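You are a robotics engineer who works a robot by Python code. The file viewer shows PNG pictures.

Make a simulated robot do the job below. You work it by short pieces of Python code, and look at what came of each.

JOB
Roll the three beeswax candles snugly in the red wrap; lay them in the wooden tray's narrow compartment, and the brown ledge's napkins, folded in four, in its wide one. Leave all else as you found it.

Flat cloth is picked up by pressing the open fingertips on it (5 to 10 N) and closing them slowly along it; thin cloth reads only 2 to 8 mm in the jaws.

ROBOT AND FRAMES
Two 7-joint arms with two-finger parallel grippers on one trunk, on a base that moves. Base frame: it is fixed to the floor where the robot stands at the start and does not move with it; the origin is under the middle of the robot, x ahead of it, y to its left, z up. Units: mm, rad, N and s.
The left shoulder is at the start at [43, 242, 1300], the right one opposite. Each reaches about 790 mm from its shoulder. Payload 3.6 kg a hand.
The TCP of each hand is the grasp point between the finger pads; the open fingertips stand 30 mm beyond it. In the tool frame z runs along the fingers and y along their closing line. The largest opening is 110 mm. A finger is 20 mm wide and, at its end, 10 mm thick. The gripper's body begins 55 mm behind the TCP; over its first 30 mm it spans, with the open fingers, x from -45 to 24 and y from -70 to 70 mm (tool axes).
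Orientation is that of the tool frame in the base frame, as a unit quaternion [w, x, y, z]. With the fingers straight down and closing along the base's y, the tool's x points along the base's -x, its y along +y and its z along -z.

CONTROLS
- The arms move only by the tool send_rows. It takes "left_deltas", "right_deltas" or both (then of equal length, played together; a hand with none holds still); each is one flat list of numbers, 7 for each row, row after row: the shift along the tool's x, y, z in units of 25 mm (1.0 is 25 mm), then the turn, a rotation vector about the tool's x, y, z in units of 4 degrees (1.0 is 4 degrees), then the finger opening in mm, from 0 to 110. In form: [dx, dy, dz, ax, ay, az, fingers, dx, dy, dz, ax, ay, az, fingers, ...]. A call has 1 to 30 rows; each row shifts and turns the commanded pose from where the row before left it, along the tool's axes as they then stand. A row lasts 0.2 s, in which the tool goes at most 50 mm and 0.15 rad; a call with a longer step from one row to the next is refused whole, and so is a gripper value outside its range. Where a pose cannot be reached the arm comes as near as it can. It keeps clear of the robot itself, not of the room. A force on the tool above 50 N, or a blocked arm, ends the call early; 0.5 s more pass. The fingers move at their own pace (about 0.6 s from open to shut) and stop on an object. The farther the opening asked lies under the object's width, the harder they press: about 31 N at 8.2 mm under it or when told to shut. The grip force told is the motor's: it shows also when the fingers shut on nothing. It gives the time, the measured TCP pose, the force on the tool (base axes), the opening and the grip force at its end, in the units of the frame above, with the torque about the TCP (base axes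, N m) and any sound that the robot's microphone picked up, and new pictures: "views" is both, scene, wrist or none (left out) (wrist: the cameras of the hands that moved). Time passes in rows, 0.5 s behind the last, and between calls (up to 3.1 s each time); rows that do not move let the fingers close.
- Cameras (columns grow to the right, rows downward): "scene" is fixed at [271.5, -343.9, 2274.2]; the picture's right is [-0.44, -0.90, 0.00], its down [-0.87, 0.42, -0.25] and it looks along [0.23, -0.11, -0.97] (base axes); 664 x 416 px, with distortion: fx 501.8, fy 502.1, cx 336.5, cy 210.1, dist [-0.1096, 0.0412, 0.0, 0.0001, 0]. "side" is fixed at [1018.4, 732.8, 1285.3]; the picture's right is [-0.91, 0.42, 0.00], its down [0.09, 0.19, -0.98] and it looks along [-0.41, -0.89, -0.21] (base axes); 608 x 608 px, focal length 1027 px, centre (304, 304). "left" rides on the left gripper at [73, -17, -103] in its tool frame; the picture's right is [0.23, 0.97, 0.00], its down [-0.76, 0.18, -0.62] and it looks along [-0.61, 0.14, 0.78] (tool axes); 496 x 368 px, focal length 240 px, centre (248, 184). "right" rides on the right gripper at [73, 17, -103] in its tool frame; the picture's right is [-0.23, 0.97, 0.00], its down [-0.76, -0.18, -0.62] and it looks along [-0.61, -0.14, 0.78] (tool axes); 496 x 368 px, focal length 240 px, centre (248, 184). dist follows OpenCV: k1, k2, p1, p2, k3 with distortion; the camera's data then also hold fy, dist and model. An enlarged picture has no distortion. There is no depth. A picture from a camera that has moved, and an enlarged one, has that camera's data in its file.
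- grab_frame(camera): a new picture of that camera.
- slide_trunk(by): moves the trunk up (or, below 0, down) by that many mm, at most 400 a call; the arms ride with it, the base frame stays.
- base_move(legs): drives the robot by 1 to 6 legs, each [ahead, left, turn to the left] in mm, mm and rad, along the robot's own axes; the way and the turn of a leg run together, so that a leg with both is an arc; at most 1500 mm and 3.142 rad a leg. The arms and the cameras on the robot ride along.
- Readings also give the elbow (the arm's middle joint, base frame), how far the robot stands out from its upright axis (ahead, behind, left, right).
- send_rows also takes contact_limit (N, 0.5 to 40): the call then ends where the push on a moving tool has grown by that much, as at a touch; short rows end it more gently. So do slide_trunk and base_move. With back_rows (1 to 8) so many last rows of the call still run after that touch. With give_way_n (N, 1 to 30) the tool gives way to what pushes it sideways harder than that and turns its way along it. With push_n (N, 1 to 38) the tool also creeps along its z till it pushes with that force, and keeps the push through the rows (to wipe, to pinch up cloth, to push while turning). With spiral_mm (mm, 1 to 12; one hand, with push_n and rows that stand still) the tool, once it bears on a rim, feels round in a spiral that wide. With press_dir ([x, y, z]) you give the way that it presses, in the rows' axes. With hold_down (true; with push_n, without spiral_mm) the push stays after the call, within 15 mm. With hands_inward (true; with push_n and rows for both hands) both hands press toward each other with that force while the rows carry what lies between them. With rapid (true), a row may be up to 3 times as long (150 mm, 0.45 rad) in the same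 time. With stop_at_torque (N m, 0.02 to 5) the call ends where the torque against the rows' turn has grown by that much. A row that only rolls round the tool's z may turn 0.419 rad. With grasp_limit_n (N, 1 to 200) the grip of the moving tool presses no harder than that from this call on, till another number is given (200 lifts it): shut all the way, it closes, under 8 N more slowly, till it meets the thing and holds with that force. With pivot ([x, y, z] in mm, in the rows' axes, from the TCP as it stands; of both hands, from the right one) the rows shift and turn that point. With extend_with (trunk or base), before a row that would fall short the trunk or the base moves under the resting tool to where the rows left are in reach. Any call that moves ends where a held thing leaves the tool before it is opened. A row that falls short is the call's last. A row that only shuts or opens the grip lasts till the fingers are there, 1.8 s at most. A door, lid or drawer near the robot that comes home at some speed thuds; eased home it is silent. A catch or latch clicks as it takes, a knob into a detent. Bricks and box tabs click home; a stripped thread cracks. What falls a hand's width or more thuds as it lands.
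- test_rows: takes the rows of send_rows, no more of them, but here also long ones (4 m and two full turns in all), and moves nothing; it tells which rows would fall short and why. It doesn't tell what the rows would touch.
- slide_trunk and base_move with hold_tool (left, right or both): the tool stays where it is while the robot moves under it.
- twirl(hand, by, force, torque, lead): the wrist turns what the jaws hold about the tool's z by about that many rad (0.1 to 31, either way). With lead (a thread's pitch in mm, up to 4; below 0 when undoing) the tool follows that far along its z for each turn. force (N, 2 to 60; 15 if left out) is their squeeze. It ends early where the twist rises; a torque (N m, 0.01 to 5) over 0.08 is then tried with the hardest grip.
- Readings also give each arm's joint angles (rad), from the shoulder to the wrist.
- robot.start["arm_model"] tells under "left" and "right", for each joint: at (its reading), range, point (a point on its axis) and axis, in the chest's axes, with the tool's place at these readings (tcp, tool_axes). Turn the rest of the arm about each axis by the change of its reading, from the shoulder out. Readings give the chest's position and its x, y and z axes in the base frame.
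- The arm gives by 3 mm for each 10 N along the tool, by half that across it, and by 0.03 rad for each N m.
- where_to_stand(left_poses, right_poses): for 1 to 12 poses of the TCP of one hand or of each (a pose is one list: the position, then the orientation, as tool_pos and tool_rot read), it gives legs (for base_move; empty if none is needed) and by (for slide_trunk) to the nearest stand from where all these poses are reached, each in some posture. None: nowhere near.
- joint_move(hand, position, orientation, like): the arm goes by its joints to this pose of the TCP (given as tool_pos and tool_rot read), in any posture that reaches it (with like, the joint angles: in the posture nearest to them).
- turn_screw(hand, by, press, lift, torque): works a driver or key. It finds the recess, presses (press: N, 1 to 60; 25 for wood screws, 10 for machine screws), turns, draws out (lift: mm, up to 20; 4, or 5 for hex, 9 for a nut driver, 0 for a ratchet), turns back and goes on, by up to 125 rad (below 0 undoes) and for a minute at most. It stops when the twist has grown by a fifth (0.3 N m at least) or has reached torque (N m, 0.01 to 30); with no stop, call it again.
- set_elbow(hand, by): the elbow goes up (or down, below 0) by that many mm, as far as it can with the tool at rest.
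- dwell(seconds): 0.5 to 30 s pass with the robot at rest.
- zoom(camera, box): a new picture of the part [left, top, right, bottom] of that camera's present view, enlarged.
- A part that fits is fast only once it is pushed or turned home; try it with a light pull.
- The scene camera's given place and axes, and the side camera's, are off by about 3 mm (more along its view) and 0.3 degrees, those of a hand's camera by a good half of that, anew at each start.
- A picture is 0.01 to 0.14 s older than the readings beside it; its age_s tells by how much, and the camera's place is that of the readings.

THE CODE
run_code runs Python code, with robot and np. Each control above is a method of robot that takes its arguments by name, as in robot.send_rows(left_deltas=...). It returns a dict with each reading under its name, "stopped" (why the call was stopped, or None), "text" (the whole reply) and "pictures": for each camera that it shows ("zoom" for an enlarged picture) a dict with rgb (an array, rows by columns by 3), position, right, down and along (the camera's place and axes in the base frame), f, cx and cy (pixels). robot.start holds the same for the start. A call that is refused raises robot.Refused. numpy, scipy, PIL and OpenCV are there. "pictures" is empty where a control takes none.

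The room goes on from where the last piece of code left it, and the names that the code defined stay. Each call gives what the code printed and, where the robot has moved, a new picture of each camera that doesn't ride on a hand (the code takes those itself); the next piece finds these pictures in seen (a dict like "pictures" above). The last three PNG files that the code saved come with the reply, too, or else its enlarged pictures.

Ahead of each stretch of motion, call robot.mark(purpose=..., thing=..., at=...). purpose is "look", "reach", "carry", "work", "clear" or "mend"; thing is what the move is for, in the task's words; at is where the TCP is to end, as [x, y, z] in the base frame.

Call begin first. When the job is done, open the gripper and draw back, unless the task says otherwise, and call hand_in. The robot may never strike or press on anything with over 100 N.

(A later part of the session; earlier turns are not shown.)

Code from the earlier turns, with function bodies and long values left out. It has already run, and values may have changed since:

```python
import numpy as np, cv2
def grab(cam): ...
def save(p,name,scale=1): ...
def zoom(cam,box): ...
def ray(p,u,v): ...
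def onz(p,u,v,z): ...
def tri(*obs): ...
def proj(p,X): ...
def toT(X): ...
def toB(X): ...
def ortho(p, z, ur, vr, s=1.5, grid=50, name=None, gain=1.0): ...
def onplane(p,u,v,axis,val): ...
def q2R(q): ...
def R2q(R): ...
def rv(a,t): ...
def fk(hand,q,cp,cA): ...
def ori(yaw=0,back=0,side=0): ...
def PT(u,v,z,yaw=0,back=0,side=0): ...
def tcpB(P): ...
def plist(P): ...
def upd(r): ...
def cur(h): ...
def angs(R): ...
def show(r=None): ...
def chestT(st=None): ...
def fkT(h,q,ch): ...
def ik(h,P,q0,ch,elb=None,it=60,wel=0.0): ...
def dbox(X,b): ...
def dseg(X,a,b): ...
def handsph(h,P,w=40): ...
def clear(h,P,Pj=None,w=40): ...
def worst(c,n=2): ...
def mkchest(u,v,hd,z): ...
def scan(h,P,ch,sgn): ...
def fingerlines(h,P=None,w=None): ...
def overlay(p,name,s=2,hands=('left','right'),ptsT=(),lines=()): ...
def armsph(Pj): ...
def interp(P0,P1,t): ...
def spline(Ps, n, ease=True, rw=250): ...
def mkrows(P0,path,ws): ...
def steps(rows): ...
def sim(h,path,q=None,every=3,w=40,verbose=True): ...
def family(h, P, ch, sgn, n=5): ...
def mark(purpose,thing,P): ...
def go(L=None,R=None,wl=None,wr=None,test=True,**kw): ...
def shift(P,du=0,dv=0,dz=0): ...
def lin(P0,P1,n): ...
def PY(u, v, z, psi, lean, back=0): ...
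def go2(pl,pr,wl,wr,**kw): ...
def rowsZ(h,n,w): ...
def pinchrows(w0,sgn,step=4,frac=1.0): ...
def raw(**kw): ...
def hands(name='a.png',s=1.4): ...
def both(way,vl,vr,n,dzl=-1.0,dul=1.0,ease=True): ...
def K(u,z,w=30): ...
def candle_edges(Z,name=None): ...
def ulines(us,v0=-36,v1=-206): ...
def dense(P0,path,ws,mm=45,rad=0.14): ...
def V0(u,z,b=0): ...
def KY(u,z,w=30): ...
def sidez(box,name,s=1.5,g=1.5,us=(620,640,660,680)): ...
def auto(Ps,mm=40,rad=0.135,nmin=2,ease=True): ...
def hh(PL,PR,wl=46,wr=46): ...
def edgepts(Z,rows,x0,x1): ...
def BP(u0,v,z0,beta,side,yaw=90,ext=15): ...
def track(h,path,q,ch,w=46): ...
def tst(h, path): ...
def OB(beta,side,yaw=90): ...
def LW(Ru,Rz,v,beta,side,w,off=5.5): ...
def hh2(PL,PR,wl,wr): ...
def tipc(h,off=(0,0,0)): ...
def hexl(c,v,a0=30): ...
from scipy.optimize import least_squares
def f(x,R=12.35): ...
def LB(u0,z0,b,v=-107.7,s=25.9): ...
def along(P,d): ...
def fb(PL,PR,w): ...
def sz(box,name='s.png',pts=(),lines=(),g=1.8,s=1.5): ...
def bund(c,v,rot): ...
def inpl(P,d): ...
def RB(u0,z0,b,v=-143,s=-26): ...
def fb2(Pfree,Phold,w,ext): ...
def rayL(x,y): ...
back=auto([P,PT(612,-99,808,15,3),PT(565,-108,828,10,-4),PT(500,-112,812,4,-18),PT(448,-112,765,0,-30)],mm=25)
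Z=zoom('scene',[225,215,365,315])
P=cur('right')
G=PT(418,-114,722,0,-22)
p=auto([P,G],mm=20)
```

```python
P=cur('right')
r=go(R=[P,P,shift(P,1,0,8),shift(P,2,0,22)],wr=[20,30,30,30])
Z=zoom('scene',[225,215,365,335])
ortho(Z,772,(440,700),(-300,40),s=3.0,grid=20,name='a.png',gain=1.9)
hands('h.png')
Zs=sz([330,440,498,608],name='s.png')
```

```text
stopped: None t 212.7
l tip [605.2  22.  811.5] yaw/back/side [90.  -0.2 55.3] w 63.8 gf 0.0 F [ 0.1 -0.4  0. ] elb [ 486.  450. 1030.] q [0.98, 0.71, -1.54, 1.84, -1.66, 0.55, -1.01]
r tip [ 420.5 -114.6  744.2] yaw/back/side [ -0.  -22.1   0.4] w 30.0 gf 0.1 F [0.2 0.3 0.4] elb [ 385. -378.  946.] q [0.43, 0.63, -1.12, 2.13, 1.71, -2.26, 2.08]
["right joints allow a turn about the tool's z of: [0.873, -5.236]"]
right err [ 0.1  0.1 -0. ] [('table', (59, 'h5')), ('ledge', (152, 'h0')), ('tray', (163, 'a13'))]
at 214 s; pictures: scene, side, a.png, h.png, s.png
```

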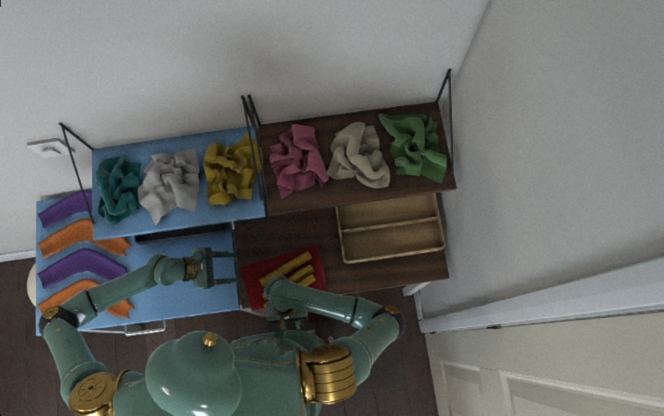

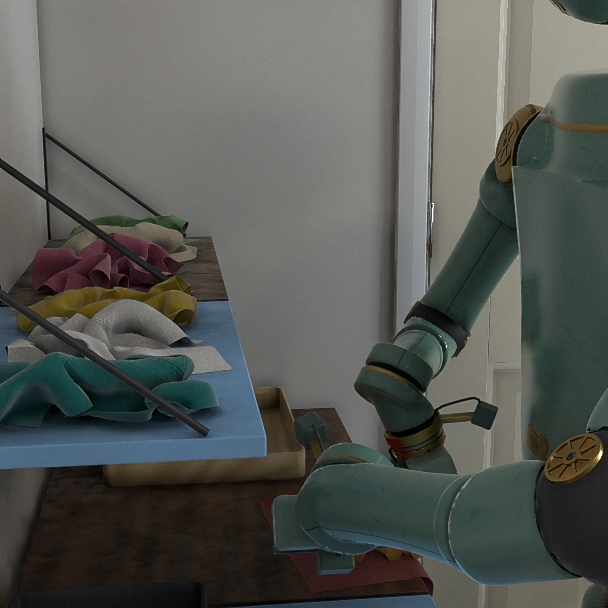

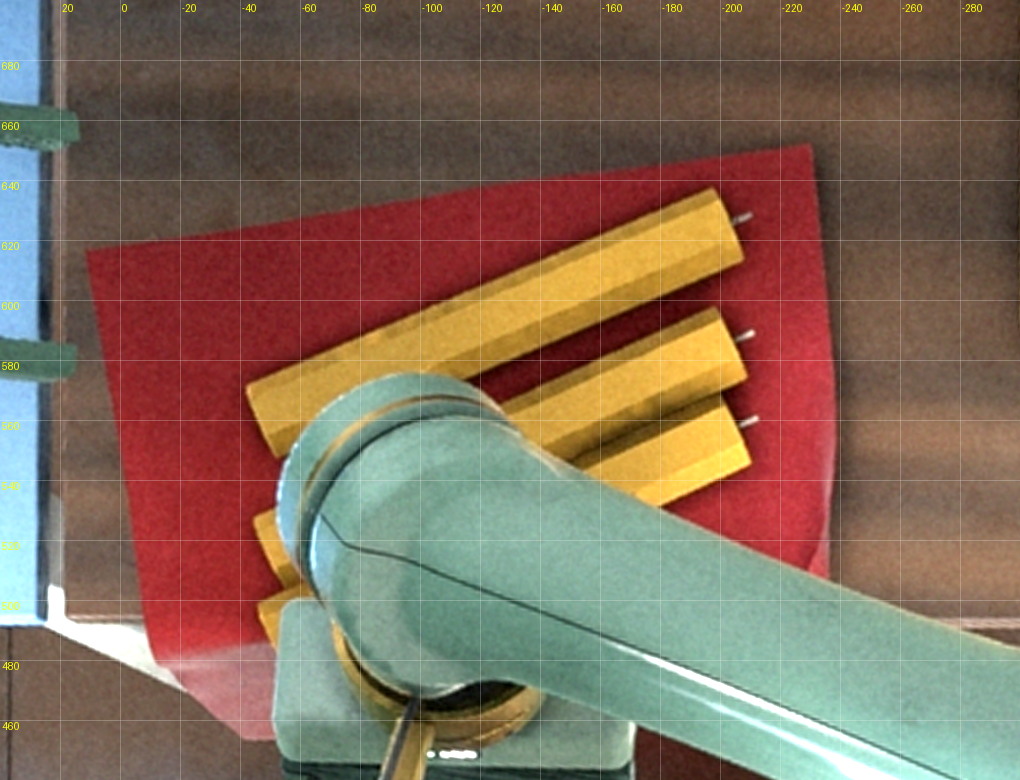

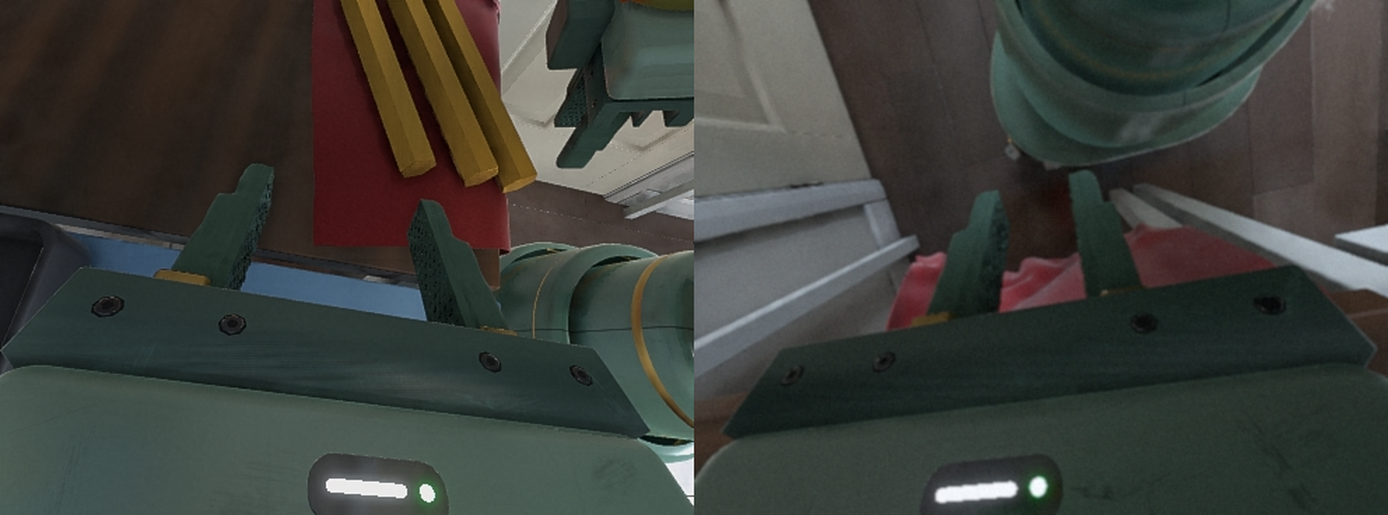

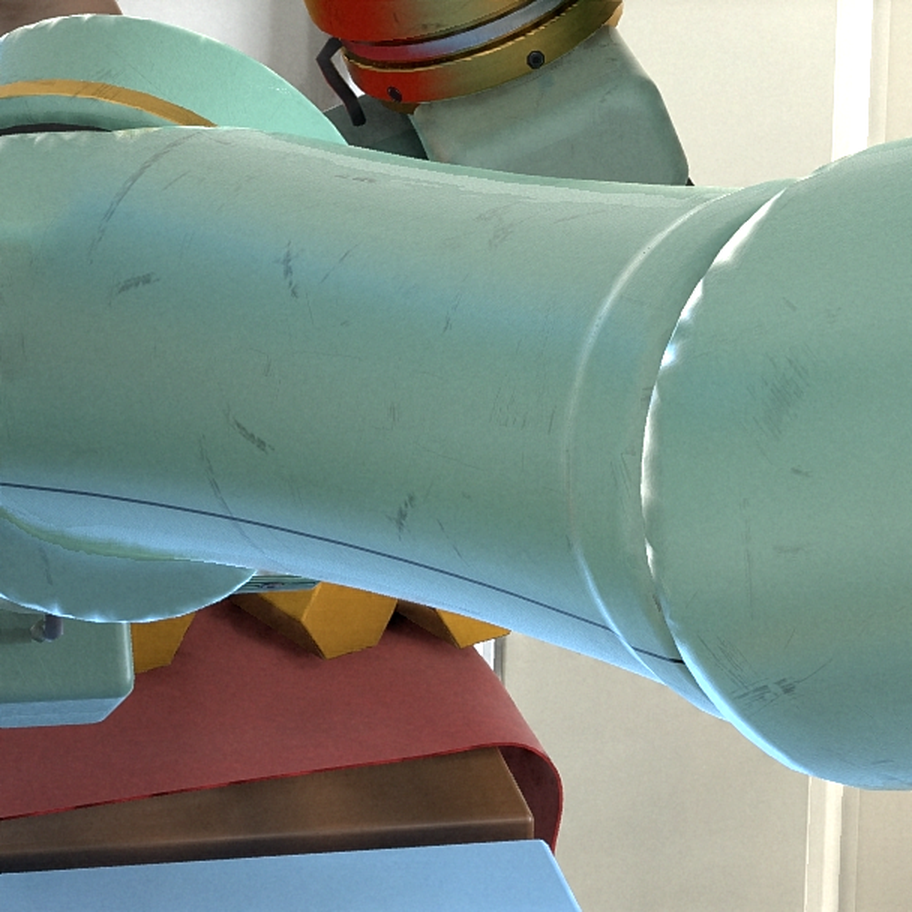

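```python
def OY(yaw0,beta,side,yaw=90): return rv([0,0,1],np.radians(yaw0))@OB(beta,side,yaw)
P=cur('right')
G=(np.array([592,-122,800.]),OY(22.6,0,0))
pr=auto([P,PT(445,-118,795,10,-26),PT(510,-122,820,55,-16,-6),PT(570,-122,818,100,-3,-2),G],mm=30,rad=.14)
print(len(pr));sim('right',pr,every=3,w=32)
print([hh2(cur('left'),b,64,32)[0] for b in pr])
mark('mend','beeswax candle',(np.array([592,-122,767.]),G[1]))
r=go(R=pr,wr=34)
Z=zoom('scene',[225,215,365,335])
ortho(Z,772,(460,680),(-260,40),s=3.0,grid=20,name='a.png',gain=1.9)
Zr=zoom('right',[60,0,436,270]);ortho(Zr,772,(460,680),(-260,40),s=3.0,grid=20,name='r.png',gain=1.5)
Zl=zoom('left',[150,0,450,220]);ortho(Zl,772,(460,680),(-260,40),s=3.0,grid=20,name='l.png',gain=1.5)
```

```text
20
0 [ 427. -116.  761.] e0 elb [ 399. -380.  953.] [0.49, 0.64, -1.12, 2.15, 1.82, -2.29, 2.08] [('table', (74, 'h5')), ('ledge', (137, 'h0'))]
3 [ 453. -119.  800.] e0 elb [ 431. -384.  972.] [0.63, 0.65, -1.11, 2.16, 2.05, -2.37, 1.97] [('ledge', (96, 'h0')), ('table', (108, 'h7'))]
6 [ 480. -121.  814.] e0 elb [ 430. -384.  972.] [0.61, 0.65, -1.01, 2.19, 2.07, -2.44, 1.64] [('ledge', (82, 'h0')), ('table', (121, 'h7'))]
9 [ 509. -122.  820.] e0 elb [ 416. -378.  959.] [0.53, 0.61, -0.84, 2.18, 2.04, -2.5, 1.19] [('ledge', (68, 'h0')), ('rod', (110, 'h0'))]
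12 [ 537. -122.  820.] e0 elb [ 420. -361.  951.] [0.53, 0.55, -0.81, 2.16, 2.01, -2.64, 0.87] [('ledge', (61, 'h0')), ('rod', (102, 'h0'))]
15 [ 563. -122.  818.] e0 elb [ 410. -339.  935.] [0.47, 0.47, -0.71, 2.14, 1.93, -2.76, 0.53] [('ledge', (58, 'h0')), ('rod', (98, 'h0'))]
18 [ 586. -122.  806.] e0 elb [ 394. -307.  916.] [0.39, 0.35, -0.61, 2.08, 1.78, -2.84, 0.18] [('ledge', (49, 'h0')), ('rod', (90, 'h0'))]
19 [ 592. -122.  800.] e0 elb [ 387. -294.  910.] [0.36, 0.3, -0.57, 2.06, 1.7, -2.84, 0.05] [('ledge', (47, 'h0')), ('rod', (89, 'h0'))]
right min [('ledge', (47, 'h0', 19)), ('table', (74, 'h5', 0)), ('rod', (89, 'h0', 19)), ('tray', (150, 'h9', 9))]
[104, 105, 107, 110, 115, 121, 128, 131, 131, 129, 127, 126, 125, 123, 121, 119, 118, 118, 117, 111]
stopped: None t 218.9
l tip [605.2  22.1 811.5] yaw/back/side [89.9 -0.2 55.3] w 63.8 gf 0.0 F [-0.  -0.3  0. ] elb [ 486.  449. 1031.] q [0.98, 0.71, -1.54, 1.83, -1.66, 0.55, -1.01]
r tip [ 591.3 -122.4  798.8] yaw/back/side [112.9  -0.2  -0.2] w 34.0 gf 0.0 F [-0.1  0.5 -0.1] elb [ 431. -355.  954.] q [0.57, 0.53, -0.87, 2.06, 1.62, -2.39, -0.03]
["right joints allow a turn about the tool's z of: [2.967, -2.967]"]
right err [-0.7 -0.4 -1.2] [('ledge', (47, 'h0')), ('rod', (89, 'h0')), ('table', (118, 'h27'))]
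at 219 s; pictures: scene, side, a.png, r.png, l.png
```

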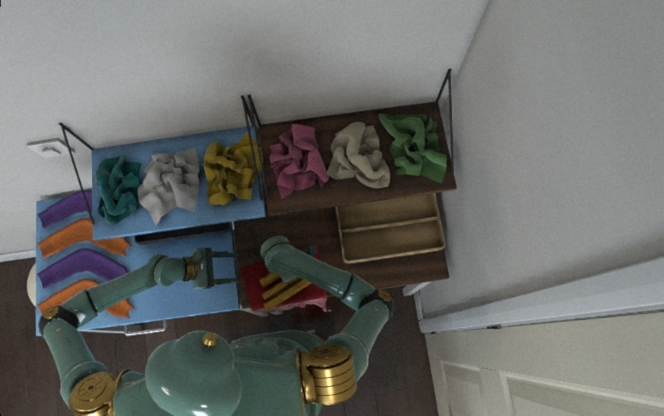

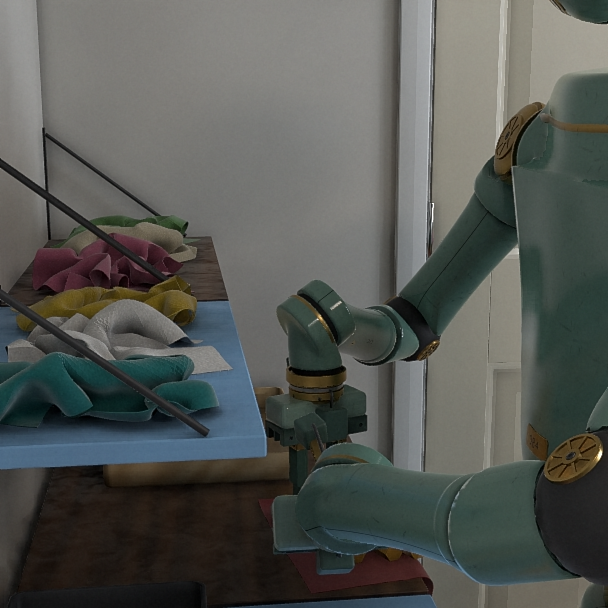

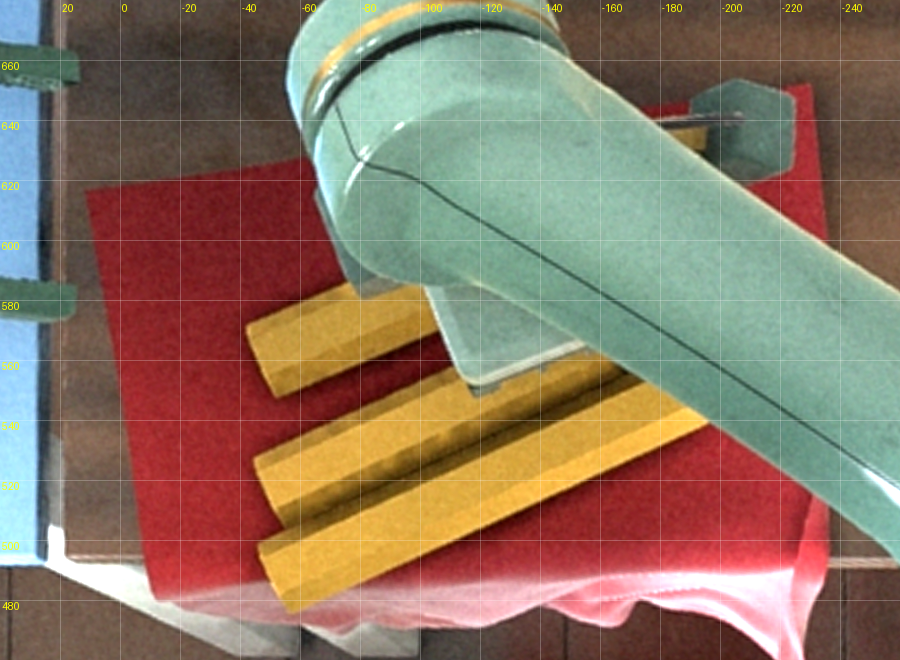

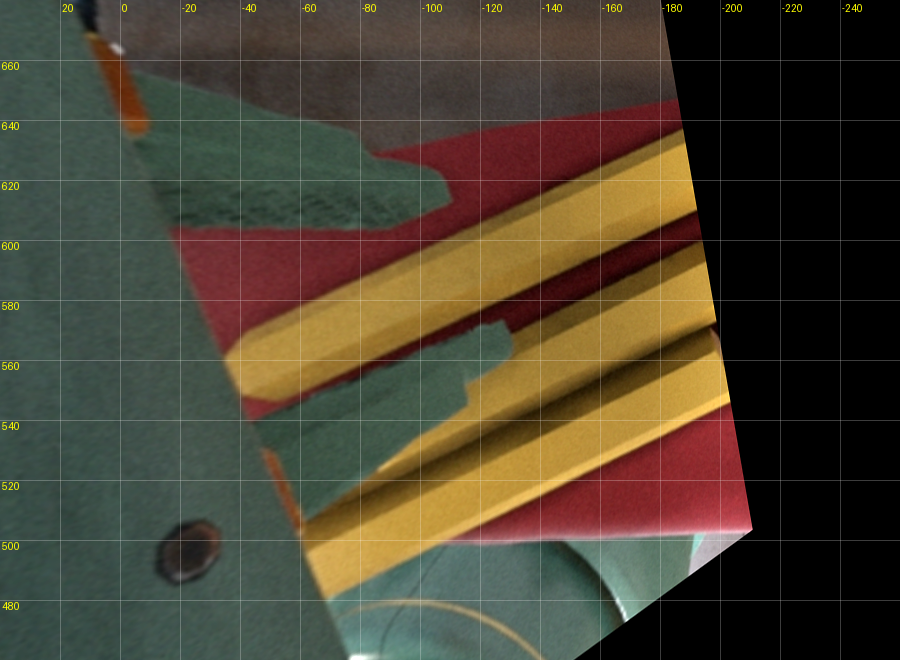

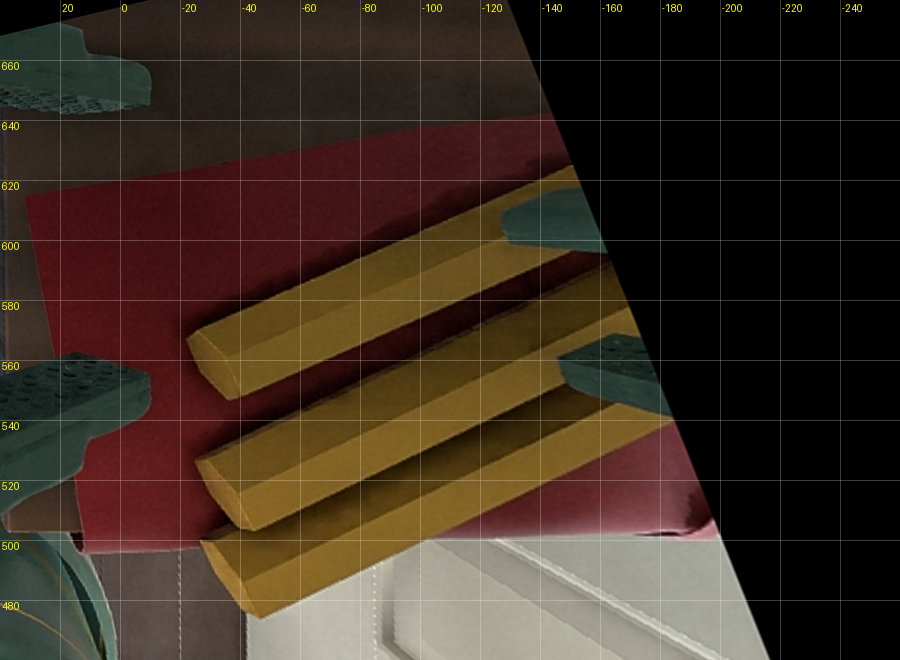

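```python
Ro=OY(24.3,0,0);nrm=np.array([np.cos(np.radians(24.3)),np.sin(np.radians(24.3)),0]);c1=np.array([594.4,-122,0])
def RP(off,z): return (c1+off*nrm+np.array([0,0,z]),Ro)
path=[RP(2.2,790),RP(2.2,780),RP(2.2,771),RP(2.2,766.5),RP(1,766.5),RP(0,766.5),RP(0,766.5)]
r=go(R=path,wr=[30,30,30,30,26,0,0])
for yw in(24,15):
    ax=np.array([np.sin(np.radians(yw)),-np.cos(np.radians(yw)),0])
    G=(np.array([510.5,-55,770.]),OY(yw,0,55));S=along(G,-45)
    p=auto([cur('left'),(np.array([545,10,812.]),OY(yw*.6,0,55)),S,G],mm=30)
    print(yw,tst('left',p),hh2(G,shift(cur('right'),0,0,40),66,25));sim('left',p,every=20,w=66)
save(grab('right'),'r.png',1.5)
```

```text
stopped: None t 220.3
l tip [605.1  22.  811.5] yaw/back/side [90.  -0.2 55.3] w 63.8 gf 0.1 F [-0.1 -0.4  0.1] elb [ 486.  449. 1031.] q [0.98, 0.71, -1.54, 1.83, -1.66, 0.55, -1.01]
r tip [ 594.2 -121.6  767.1] yaw/back/side [113.9  -0.1  -0.2] w 25.2 gf 31.2 F [0.6 0.5 1.7] elb [ 414. -343.  939.] q [0.49, 0.49, -0.83, 1.98, 1.45, -2.3, -0.21]
["right joints allow a turn about the tool's z of: [3.491, -2.793]"]
right err [-0.2  0.4  0.6] [('ledge', (53, 'h0')), ('table', (86, 'h28')), ('rod', (96, 'h0'))]
24 every row is in reach (79, 30, 41)
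0 [595.  21. 812.] e0 elb [ 481.  454. 1031.] [0.97, 0.73, -1.56, 1.89, -1.8, 0.49, -0.83] [('table', (74, 'h5')), ('ledge', (87, 'h0'))]
9 [510. -55. 770.] e39 elb [146. 141. 954.] [-0.51, -0.4, -0.2, 1.94, -2.77, 1.21, -1.91] [('table', (40, 'h5')), ('bin', (188, 'h9'))]
left min [('table', (40, 'h5', 9)), ('ledge', (87, 'h0', 0)), ('bin', (87, 'h7', 0)), ('rod', (153, 'a14', 0))]
15 every row is in reach (73, 30, 41)
0 [591.  21. 812.] e0 elb [ 480.  455. 1031.] [0.97, 0.73, -1.57, 1.9, -1.8, 0.49, -0.83] [('table', (75, 'h5')), ('ledge', (88, 'h0'))]
7 [510. -55. 770.] e0 elb [317. 369. 904.] [0.16, 0.41, -1.01, 1.98, -2.82, 0.84, -0.6] [('table', (34, 'h5')), ('bin', (176, 'h9'))]
left min [('table', (34, 'h5', 7)), ('ledge', (88, 'h0', 0)), ('bin', (90, 'h7', 0)), ('rod', (155, 'a14', 0))]
at 220 s; pictures: scene, side, r.png
```

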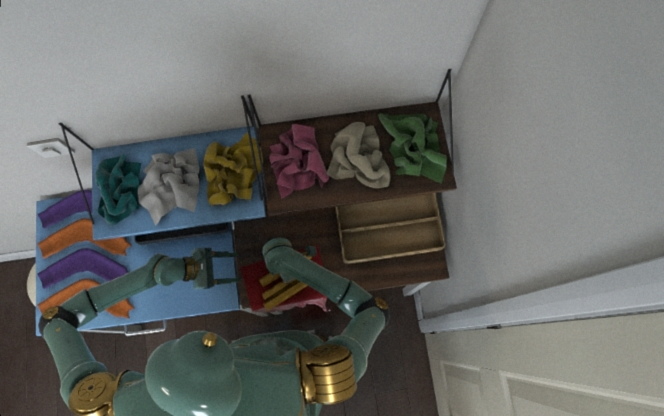

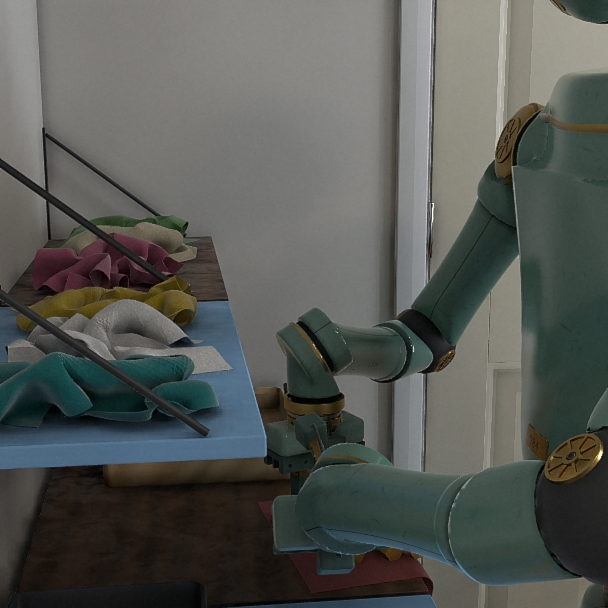

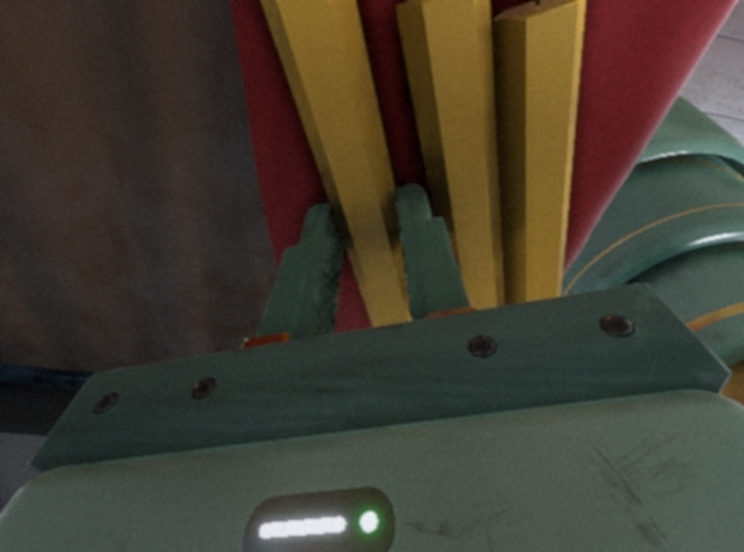

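```python
PR=cur('right');PL=cur('left')
RH=(np.array([572,-121,822.]),OY(0,20,0))
pr=spline([PR,(PR[0]+[0,0,25],PR[1]),(np.array([586,-121,815.]),OY(14,8,0)),RH],9)
G=(np.array([508,-56,771.]),OB(0,55));S=along(G,-42)
pl=auto([PL,(np.array([545,8,812.]),OB(0,55)),S,G],mm=24)
n=max(len(pl),len(pr));pr+=[pr[-1]]*(n-len(pr))
sim('left',pl,every=4,w=78);sim('right',pr,every=4,w=26)
print(n,[hh2(a,b,78,26)[0] for a,b in zip(pl,pr)])
mark('mend','beeswax candles',G)
r=go(L=pl,R=pr,wl=78,wr=0)
hands('h.png')
Zl=zoom('left',[130,0,400,240]);ortho(Zl,772,(440,640),(-200,40),s=3.5,grid=20,name='l.png',gain=1.5)
```

```text
0 [595.  21. 812.] e0 elb [ 483.  452. 1030.] [0.97, 0.72, -1.55, 1.87, -1.71, 0.53, -0.96] [('table', (74, 'h5')), ('ledge', (81, 'h0'))]
4 [531.   1. 810.] e0 elb [ 464.  453. 1012.] [0.87, 0.73, -1.58, 2.04, -2.2, 0.52, -0.53] [('table', (73, 'h5')), ('ledge', (133, 'h0'))]
8 [508. -47. 777.] e0 elb [455. 409. 971.] [0.75, 0.56, -1.56, 1.94, -2.42, 0.55, -0.42] [('table', (41, 'h5')), ('bin', (155, 'h7'))]
9 [508. -56. 771.] e0 elb [456. 401. 966.] [0.74, 0.53, -1.56, 1.9, -2.43, 0.54, -0.42] [('table', (34, 'h5')), ('bin', (155, 'h7'))]
left min [('table', (34, 'h5', 9)), ('ledge', (81, 'h0', 0)), ('bin', (84, 'h7', 0)), ('rod', (148, 'a14', 0))]
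0 [ 594. -122.  780.] e0 elb [ 420. -346.  943.] [0.52, 0.5, -0.83, 2.01, 1.52, -2.35, -0.15] [('ledge', (48, 'h0')), ('rod', (91, 'h0'))]
4 [ 584. -121.  817.] e0 elb [ 403. -362.  944.] [0.46, 0.55, -0.82, 2.24, 1.42, -2.36, 0.14] [('ledge', (90, 'h0')), ('table', (131, 'h28'))]
8 [ 572. -121.  822.] e0 elb [ 370. -363.  932.] [0.34, 0.56, -0.86, 2.37, 1.09, -2.32, 0.31] [('ledge', (121, 'h8')), ('table', (127, 'h23'))]
9 [ 572. -121.  822.] e0 elb [ 370. -363.  932.] [0.34, 0.56, -0.86, 2.37, 1.09, -2.32, 0.31] [('ledge', (121, 'h8')), ('table', (127, 'h23'))]
right min [('ledge', (46, 'h0', 1)), ('rod', (89, 'h0', 1)), ('table', (99, 'h28', 0)), ('tray', (137, 'h3', 0))]
10 [98, 105, 106, 102, 97, 89, 77, 67, 59, 56]
stopped: None t 222.7
l tip [507.8 -56.4 771.7] yaw/back/side [90.2  0.2 54.9] w 77.8 gf 0.0 F [ 0.1 -0.2  0.2] elb [451. 400. 963.] q [0.72, 0.53, -1.53, 1.91, -2.44, 0.57, -0.43]
r tip [ 572.5 -120.9  822. ] yaw/back/side [90.2 19.9  0. ] w 25.2 gf 31.2 F [ 0.3  0.2 -0.4] elb [ 371. -363.  933.] q [0.35, 0.56, -0.87, 2.37, 1.1, -2.32, 0.32]
["left joints allow a turn about the tool's z of: [3.316, -4.538]", "right joints allow a turn about the tool's z of: [2.094, -3.665]"]
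left err [-0.2 -0.4  0.7] [('table', (35, 'h5')), ('bin', (156, 'h7')), ('ledge', (174, 'h0'))]
right err [ 0.5  0.1 -0. ] [('ledge', (120, 'h10')), ('table', (126, 'h28')), ('rod', (162, 'h8'))]
at 223 s; pictures: scene, side, h.png, l.png
```

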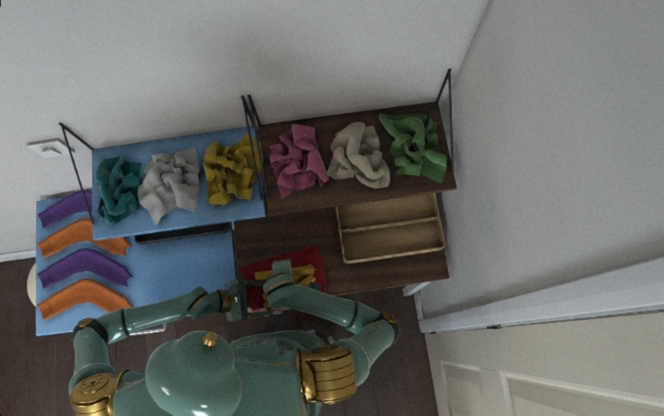

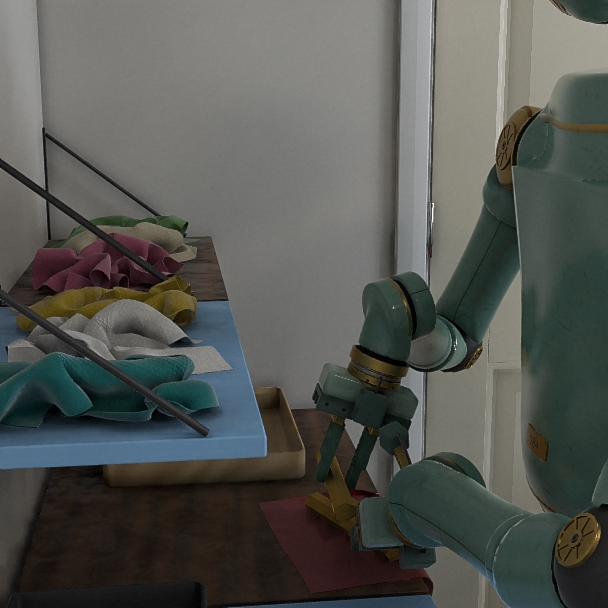

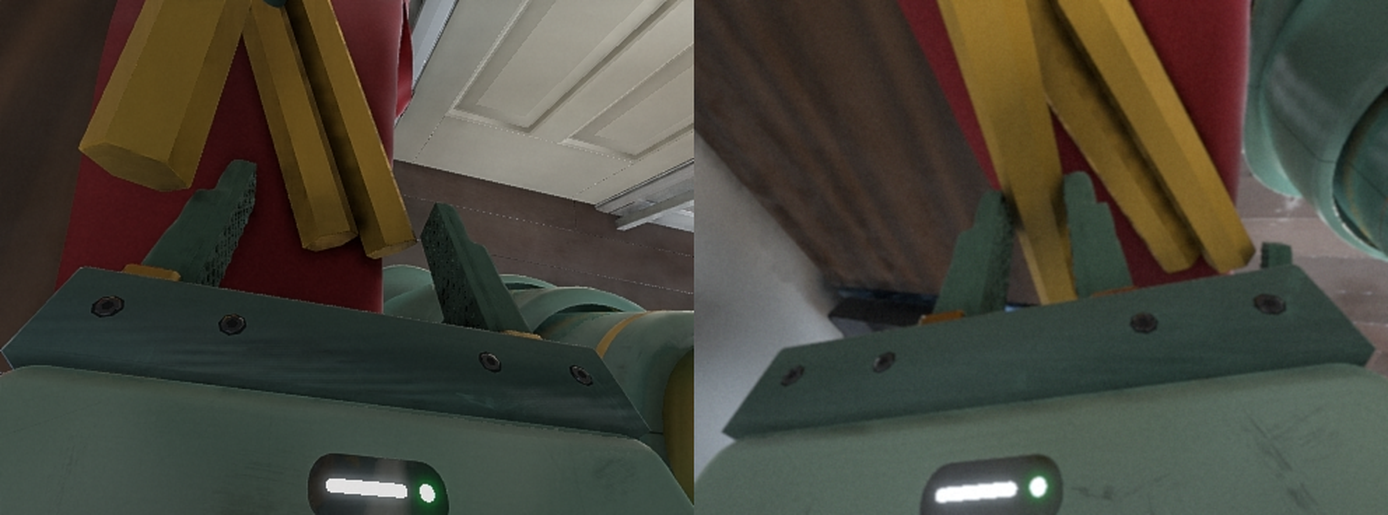

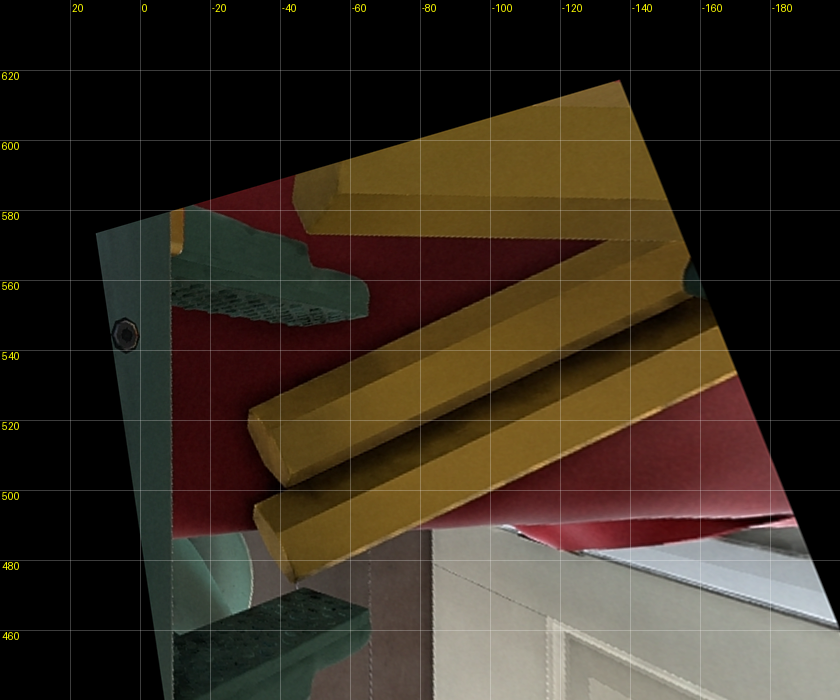

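```python
PL=cur('left')
G=(np.array([550,-52,775.]),OB(0,55))
pl=spline([PL,(np.array([522,-56,773.]),OB(0,55)),G],9)+[G]*4
ws=[76,74,72,70,67,64,61,58,55,40,40,40,40]
r=go(L=pl,wl=ws,grasp_limit_n=8)
hands('h.png')
Zs=sz([290,450,420,580],name='s.png')
```

```text
stopped: None t 230.5
l tip [550.1 -51.4 774.1] yaw/back/side [90.1 -0.5 54.8] w 49.2 gf 7.5 F [-0.3 -0.3  0.1] elb [485. 397. 986.] q [0.87, 0.52, -1.6, 1.81, -2.15, 0.49, -0.56]
r tip [ 572.5 -120.8  822.1] yaw/back/side [90.3 19.7  0.1] w 25.2 gf 31.1 F [ 0.2  0.3 -0.4] elb [ 372. -363.  932.] q [0.35, 0.56, -0.87, 2.37, 1.1, -2.33, 0.32]
["left joints allow a turn about the tool's z of: [3.491, -4.712]"]
left err [ 0.1  0.6 -0.9] [('table', (38, 'h5')), ('bin', (113, 'h7')), ('ledge', (137, 'h0'))]
at 231 s; pictures: scene, side, h.png, s.png
```

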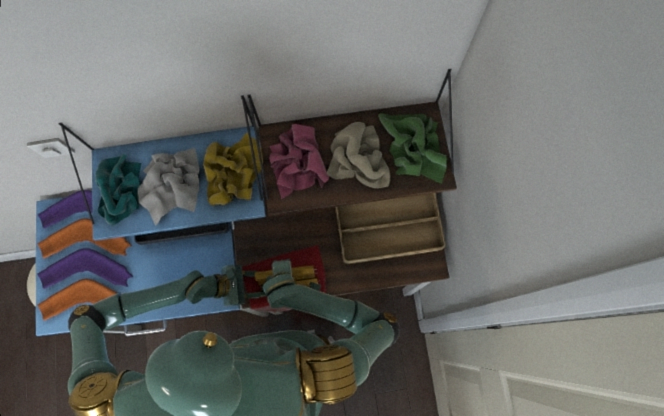

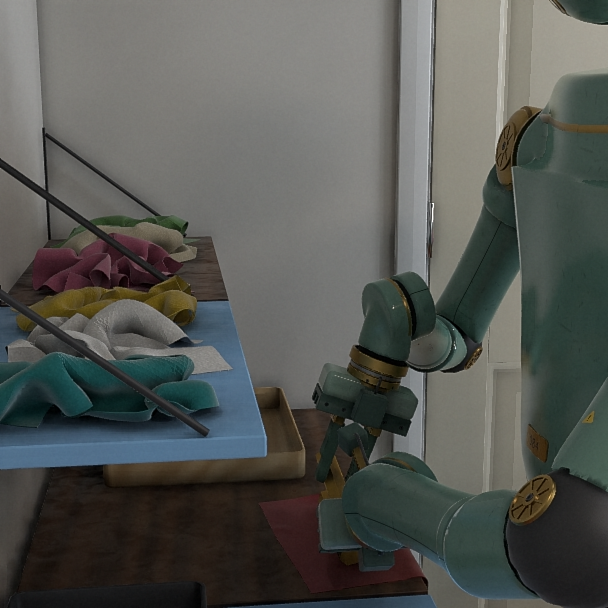

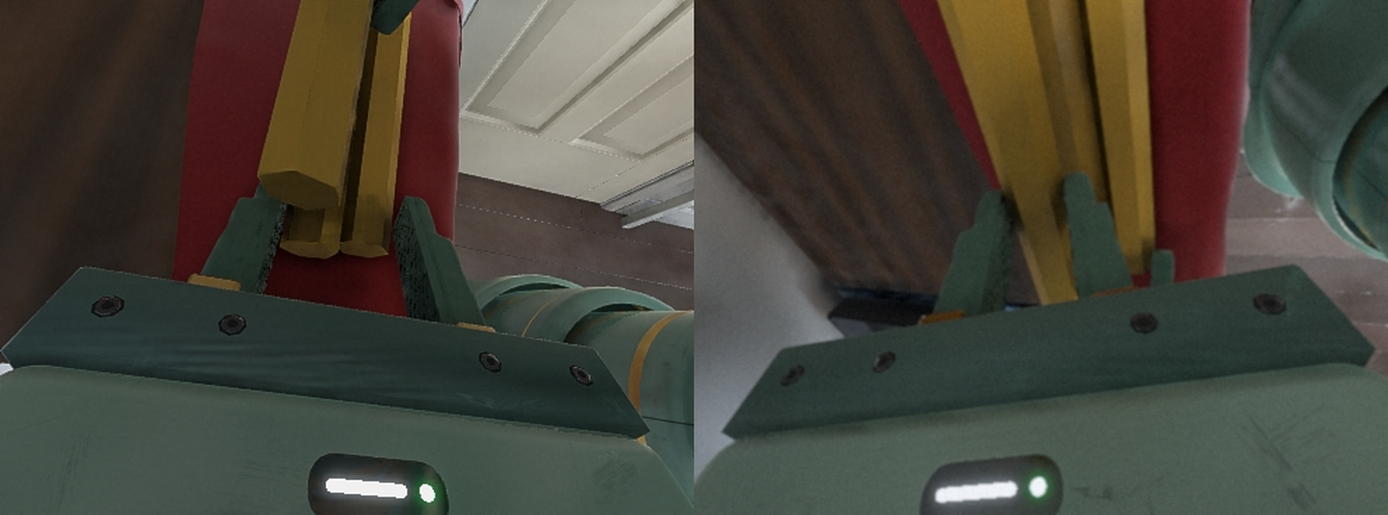

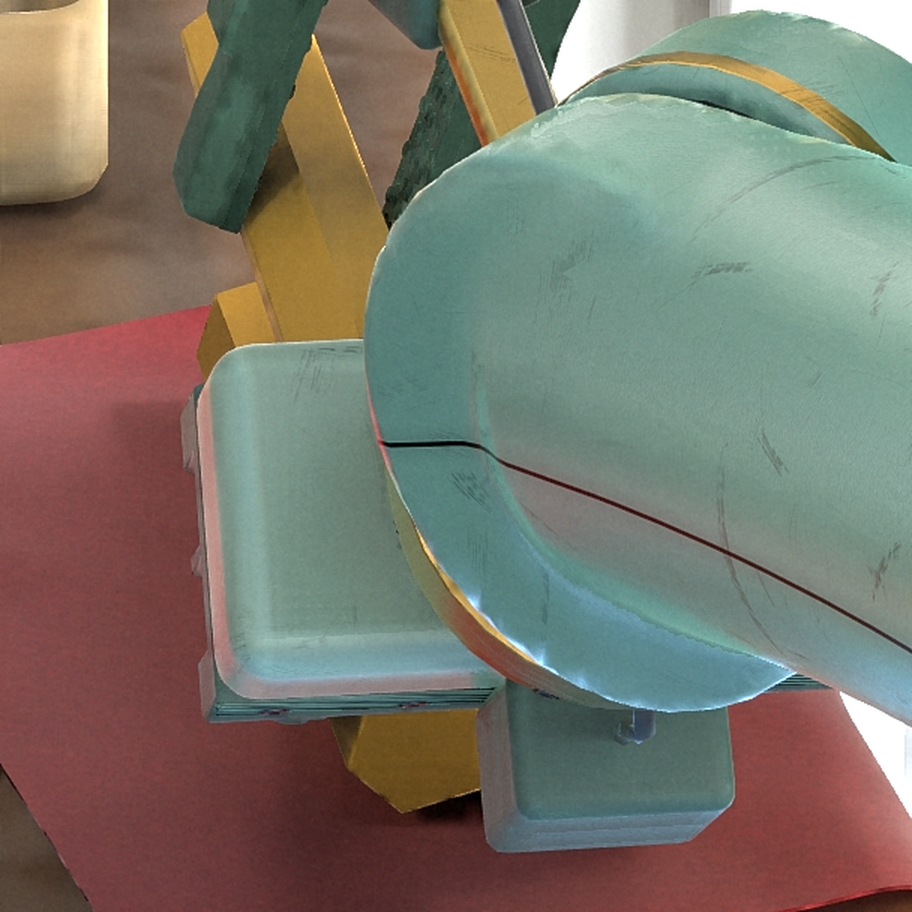

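```python
P=cur('left')
r=go(L=[shift(P,0,0,-1.5),shift(P,0,0,-3),shift(P,0,0,-4.5),shift(P,0,0,-4.5)],wl=30,grasp_limit_n=12)
Z=zoom('left',[170,90,320,200]);Z['rgb']=np.clip(Z['rgb']*1.8,0,255).astype(np.uint8);save(Z,'l.png',2)
Zs=sz([320,520,390,590],name='s.png',s=1)
```

```text
stopped: None t 234.4
l tip [550.3 -51.7 772.4] yaw/back/side [89.9 -0.  55.1] w 44.5 gf 9.9 F [-0.2 -0.1  6.2] elb [483. 397. 984.] q [0.86, 0.52, -1.59, 1.8, -2.17, 0.48, -0.56]
r tip [ 572.3 -120.6  822.2] yaw/back/side [90.3 19.9  0.1] w 25.2 gf 31.0 F [ 0.1  0.1 -0.5] elb [ 371. -363.  932.] q [0.35, 0.56, -0.87, 2.37, 1.1, -2.33, 0.32]
["left joints allow a turn about the tool's z of: [3.491, -4.712]"]
left err [ 0.2 -0.2  2.8] [('table', (35, 'h5')), ('bin', (113, 'h7')), ('ledge', (140, 'h0'))]
at 235 s; pictures: scene, side, l.png, s.png
```

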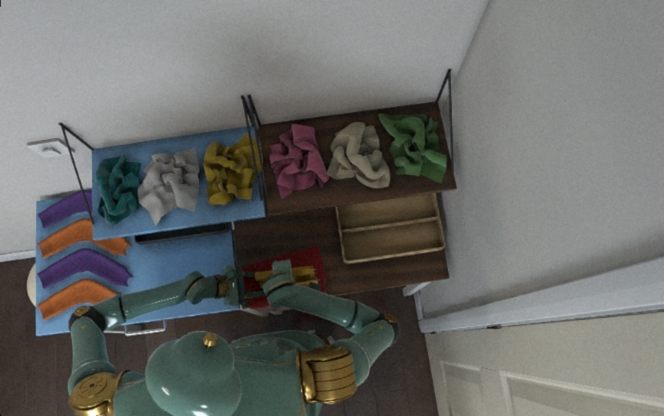

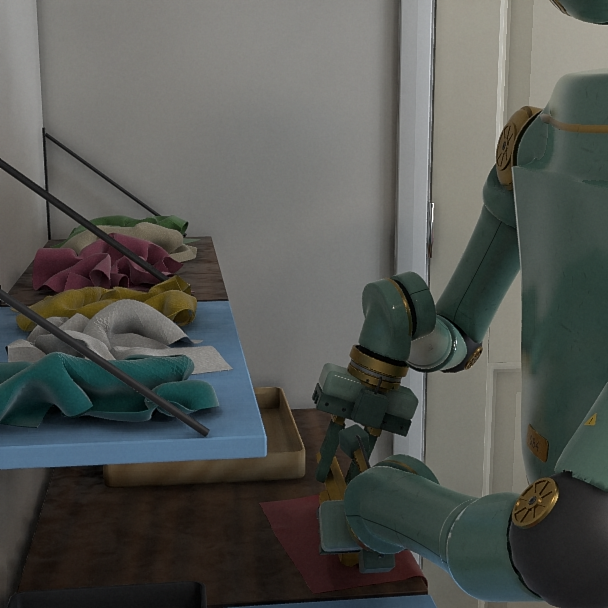

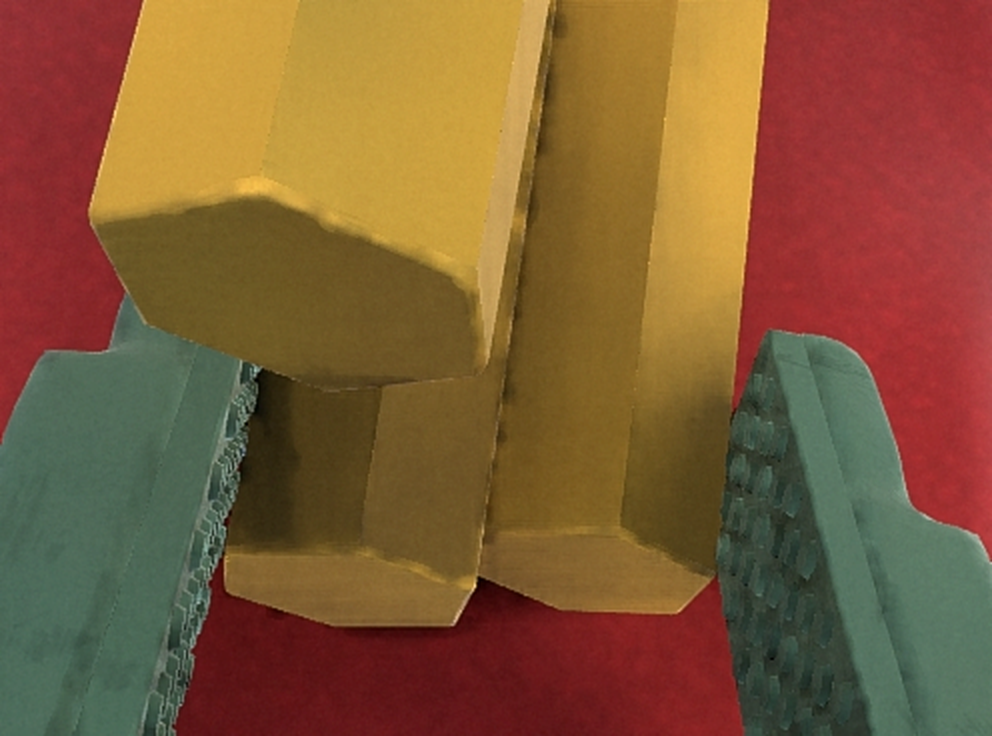

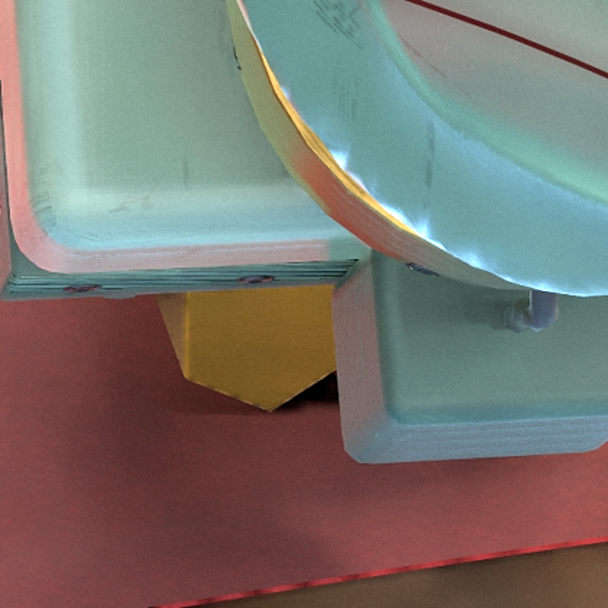

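```python
def fithex(Z,pts,x0,R=None,s=2):
    def f(x):
        o=[]
        for k,p in pts.items():
            a=np.radians(k+x[3]);X=np.array(x[:3])+(R or x[4])*np.array([np.cos(a),0,np.sin(a)])
            o+=list(proj(Z,toB([X]))[0]*s-np.array(p))
        return o
    r=least_squares(f,x0);return r.x.round(1),np.round(r.fun)
B={30:(225,555),90:(365,552),150:(472,588),210:(457,625),270:(332,625),330:(227,593)}
A={90:(622,528),150:(712,577),210:(680,613),270:(560,611),330:(482,575)}
for R in(12.35,12.9):
    print(R,fithex(Z,B,[560,-30,774,0],R),fithex(Z,A,[540,-30,774,0],R))
print(tipc('left'))
```

```text
12.35 (array([562.4, -26.6, 771.1,   0. ]), array([ 4., -7., -5., -3.,  2.,  6., -4.,  6.,  4.,  3.,  0., -3.])) (array([538.4, -36. , 761.6,  -0.3]), array([ 0.,  6.,  1., -2., -2., -2.,  6., -2., -5., -2.]))
12.9 (array([562.2, -28.5, 765. ,   0. ]), array([ 4., -7., -5., -3.,  2.,  6., -4.,  6.,  4.,  3.,  0., -3.])) (array([537.2, -38.3, 755.1,  -0.3]), array([ 0.,  6.,  1., -2., -2., -2.,  6., -2., -5., -2.]))
[array([572.6, -46. , 764.2]), array([572.6, -57.4, 780.6]), array([528.1, -45.9, 764.2]), array([528.1, -57.3, 780.6])]
at 235 s; pictures: none, as the robot has not moved
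```

```python
A={30:(492,537),90:(622,528),150:(712,577),210:(680,613),270:(560,611)}
for R in(11.5,12.35):
    print(R,fithex(Z,A,[540,-30,774,0],R))
L=hexl((562.4,773.3),-26)+hexl((540.5,773.3),-31)
overlay(Z,'l.png',2,hands=(),ptsT=tipc('left'),lines=L)
```

```text
11.5 (array([541.6, -30.7, 776.2,  -0.2]), array([-1., -4., -1.,  5.,  3., -1., -2., -1.,  2., -1.]))
12.35 (array([539.7, -34.1, 766.5,  -0.2]), array([-1., -4., -1.,  5.,  3., -1., -2., -1.,  2., -1.]))
at 235 s; pictures: l.png
```

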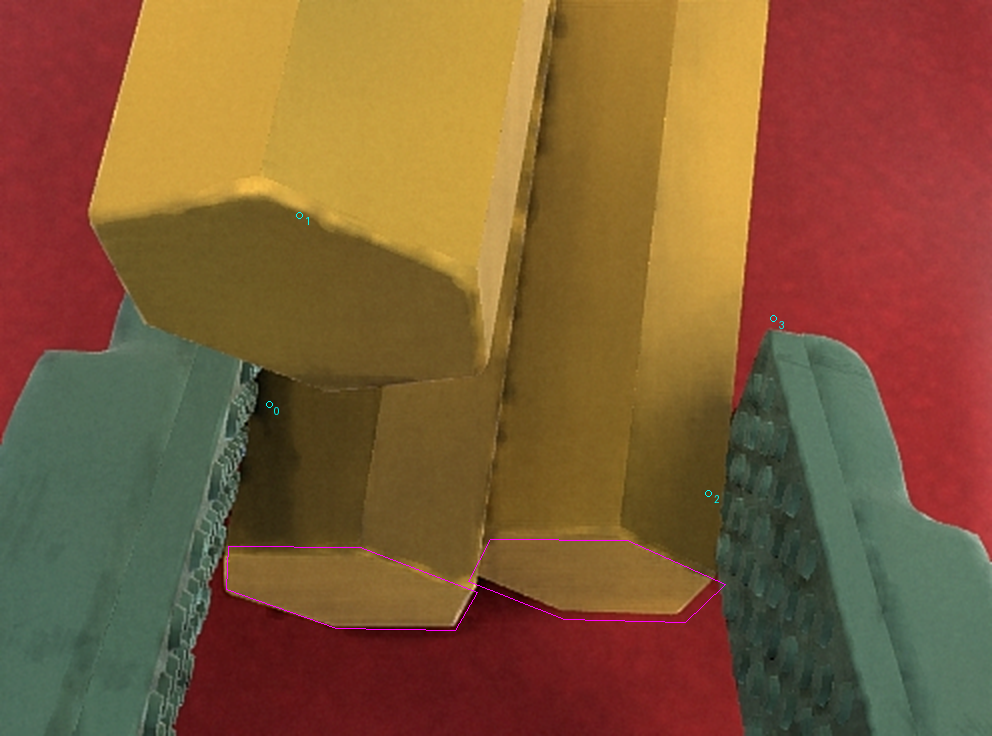

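```python
C={40:(91,218),100:(255,190),160:(474,282),220:(480,374),280:(330,391),340:(146,322)}
print(fithex(Z,C,[570,-30,826,0],12.5))
PR=cur('right');print('C centre by R',PR[0]-4.6*PR[1][:,2])
Zr=zoom('right',[120,0,420,240]);Zr['rgb']=np.clip(Zr['rgb']*1.4,0,255).astype(np.uint8)
ortho(Zr,785.7,(500,620),(-220,20),s=4,grid=10,name='r.png')
Zs=zoom('scene',[235,240,335,315]);ortho(Zs,780,(500,620),(-240,20),s=4,grid=10,name='a.png',gain=1.6)
```

```text
(array([570. , -28.1, 821.3, -21.3]), array([  1.,   9.,   8.,  -5.,  -1., -12.,  -1.,  -3.,  -7.,   3.,  -2.,  10.]))
C centre by R [ 570.7 -120.6  826.5]
at 238 s; pictures: r.png, a.png
```

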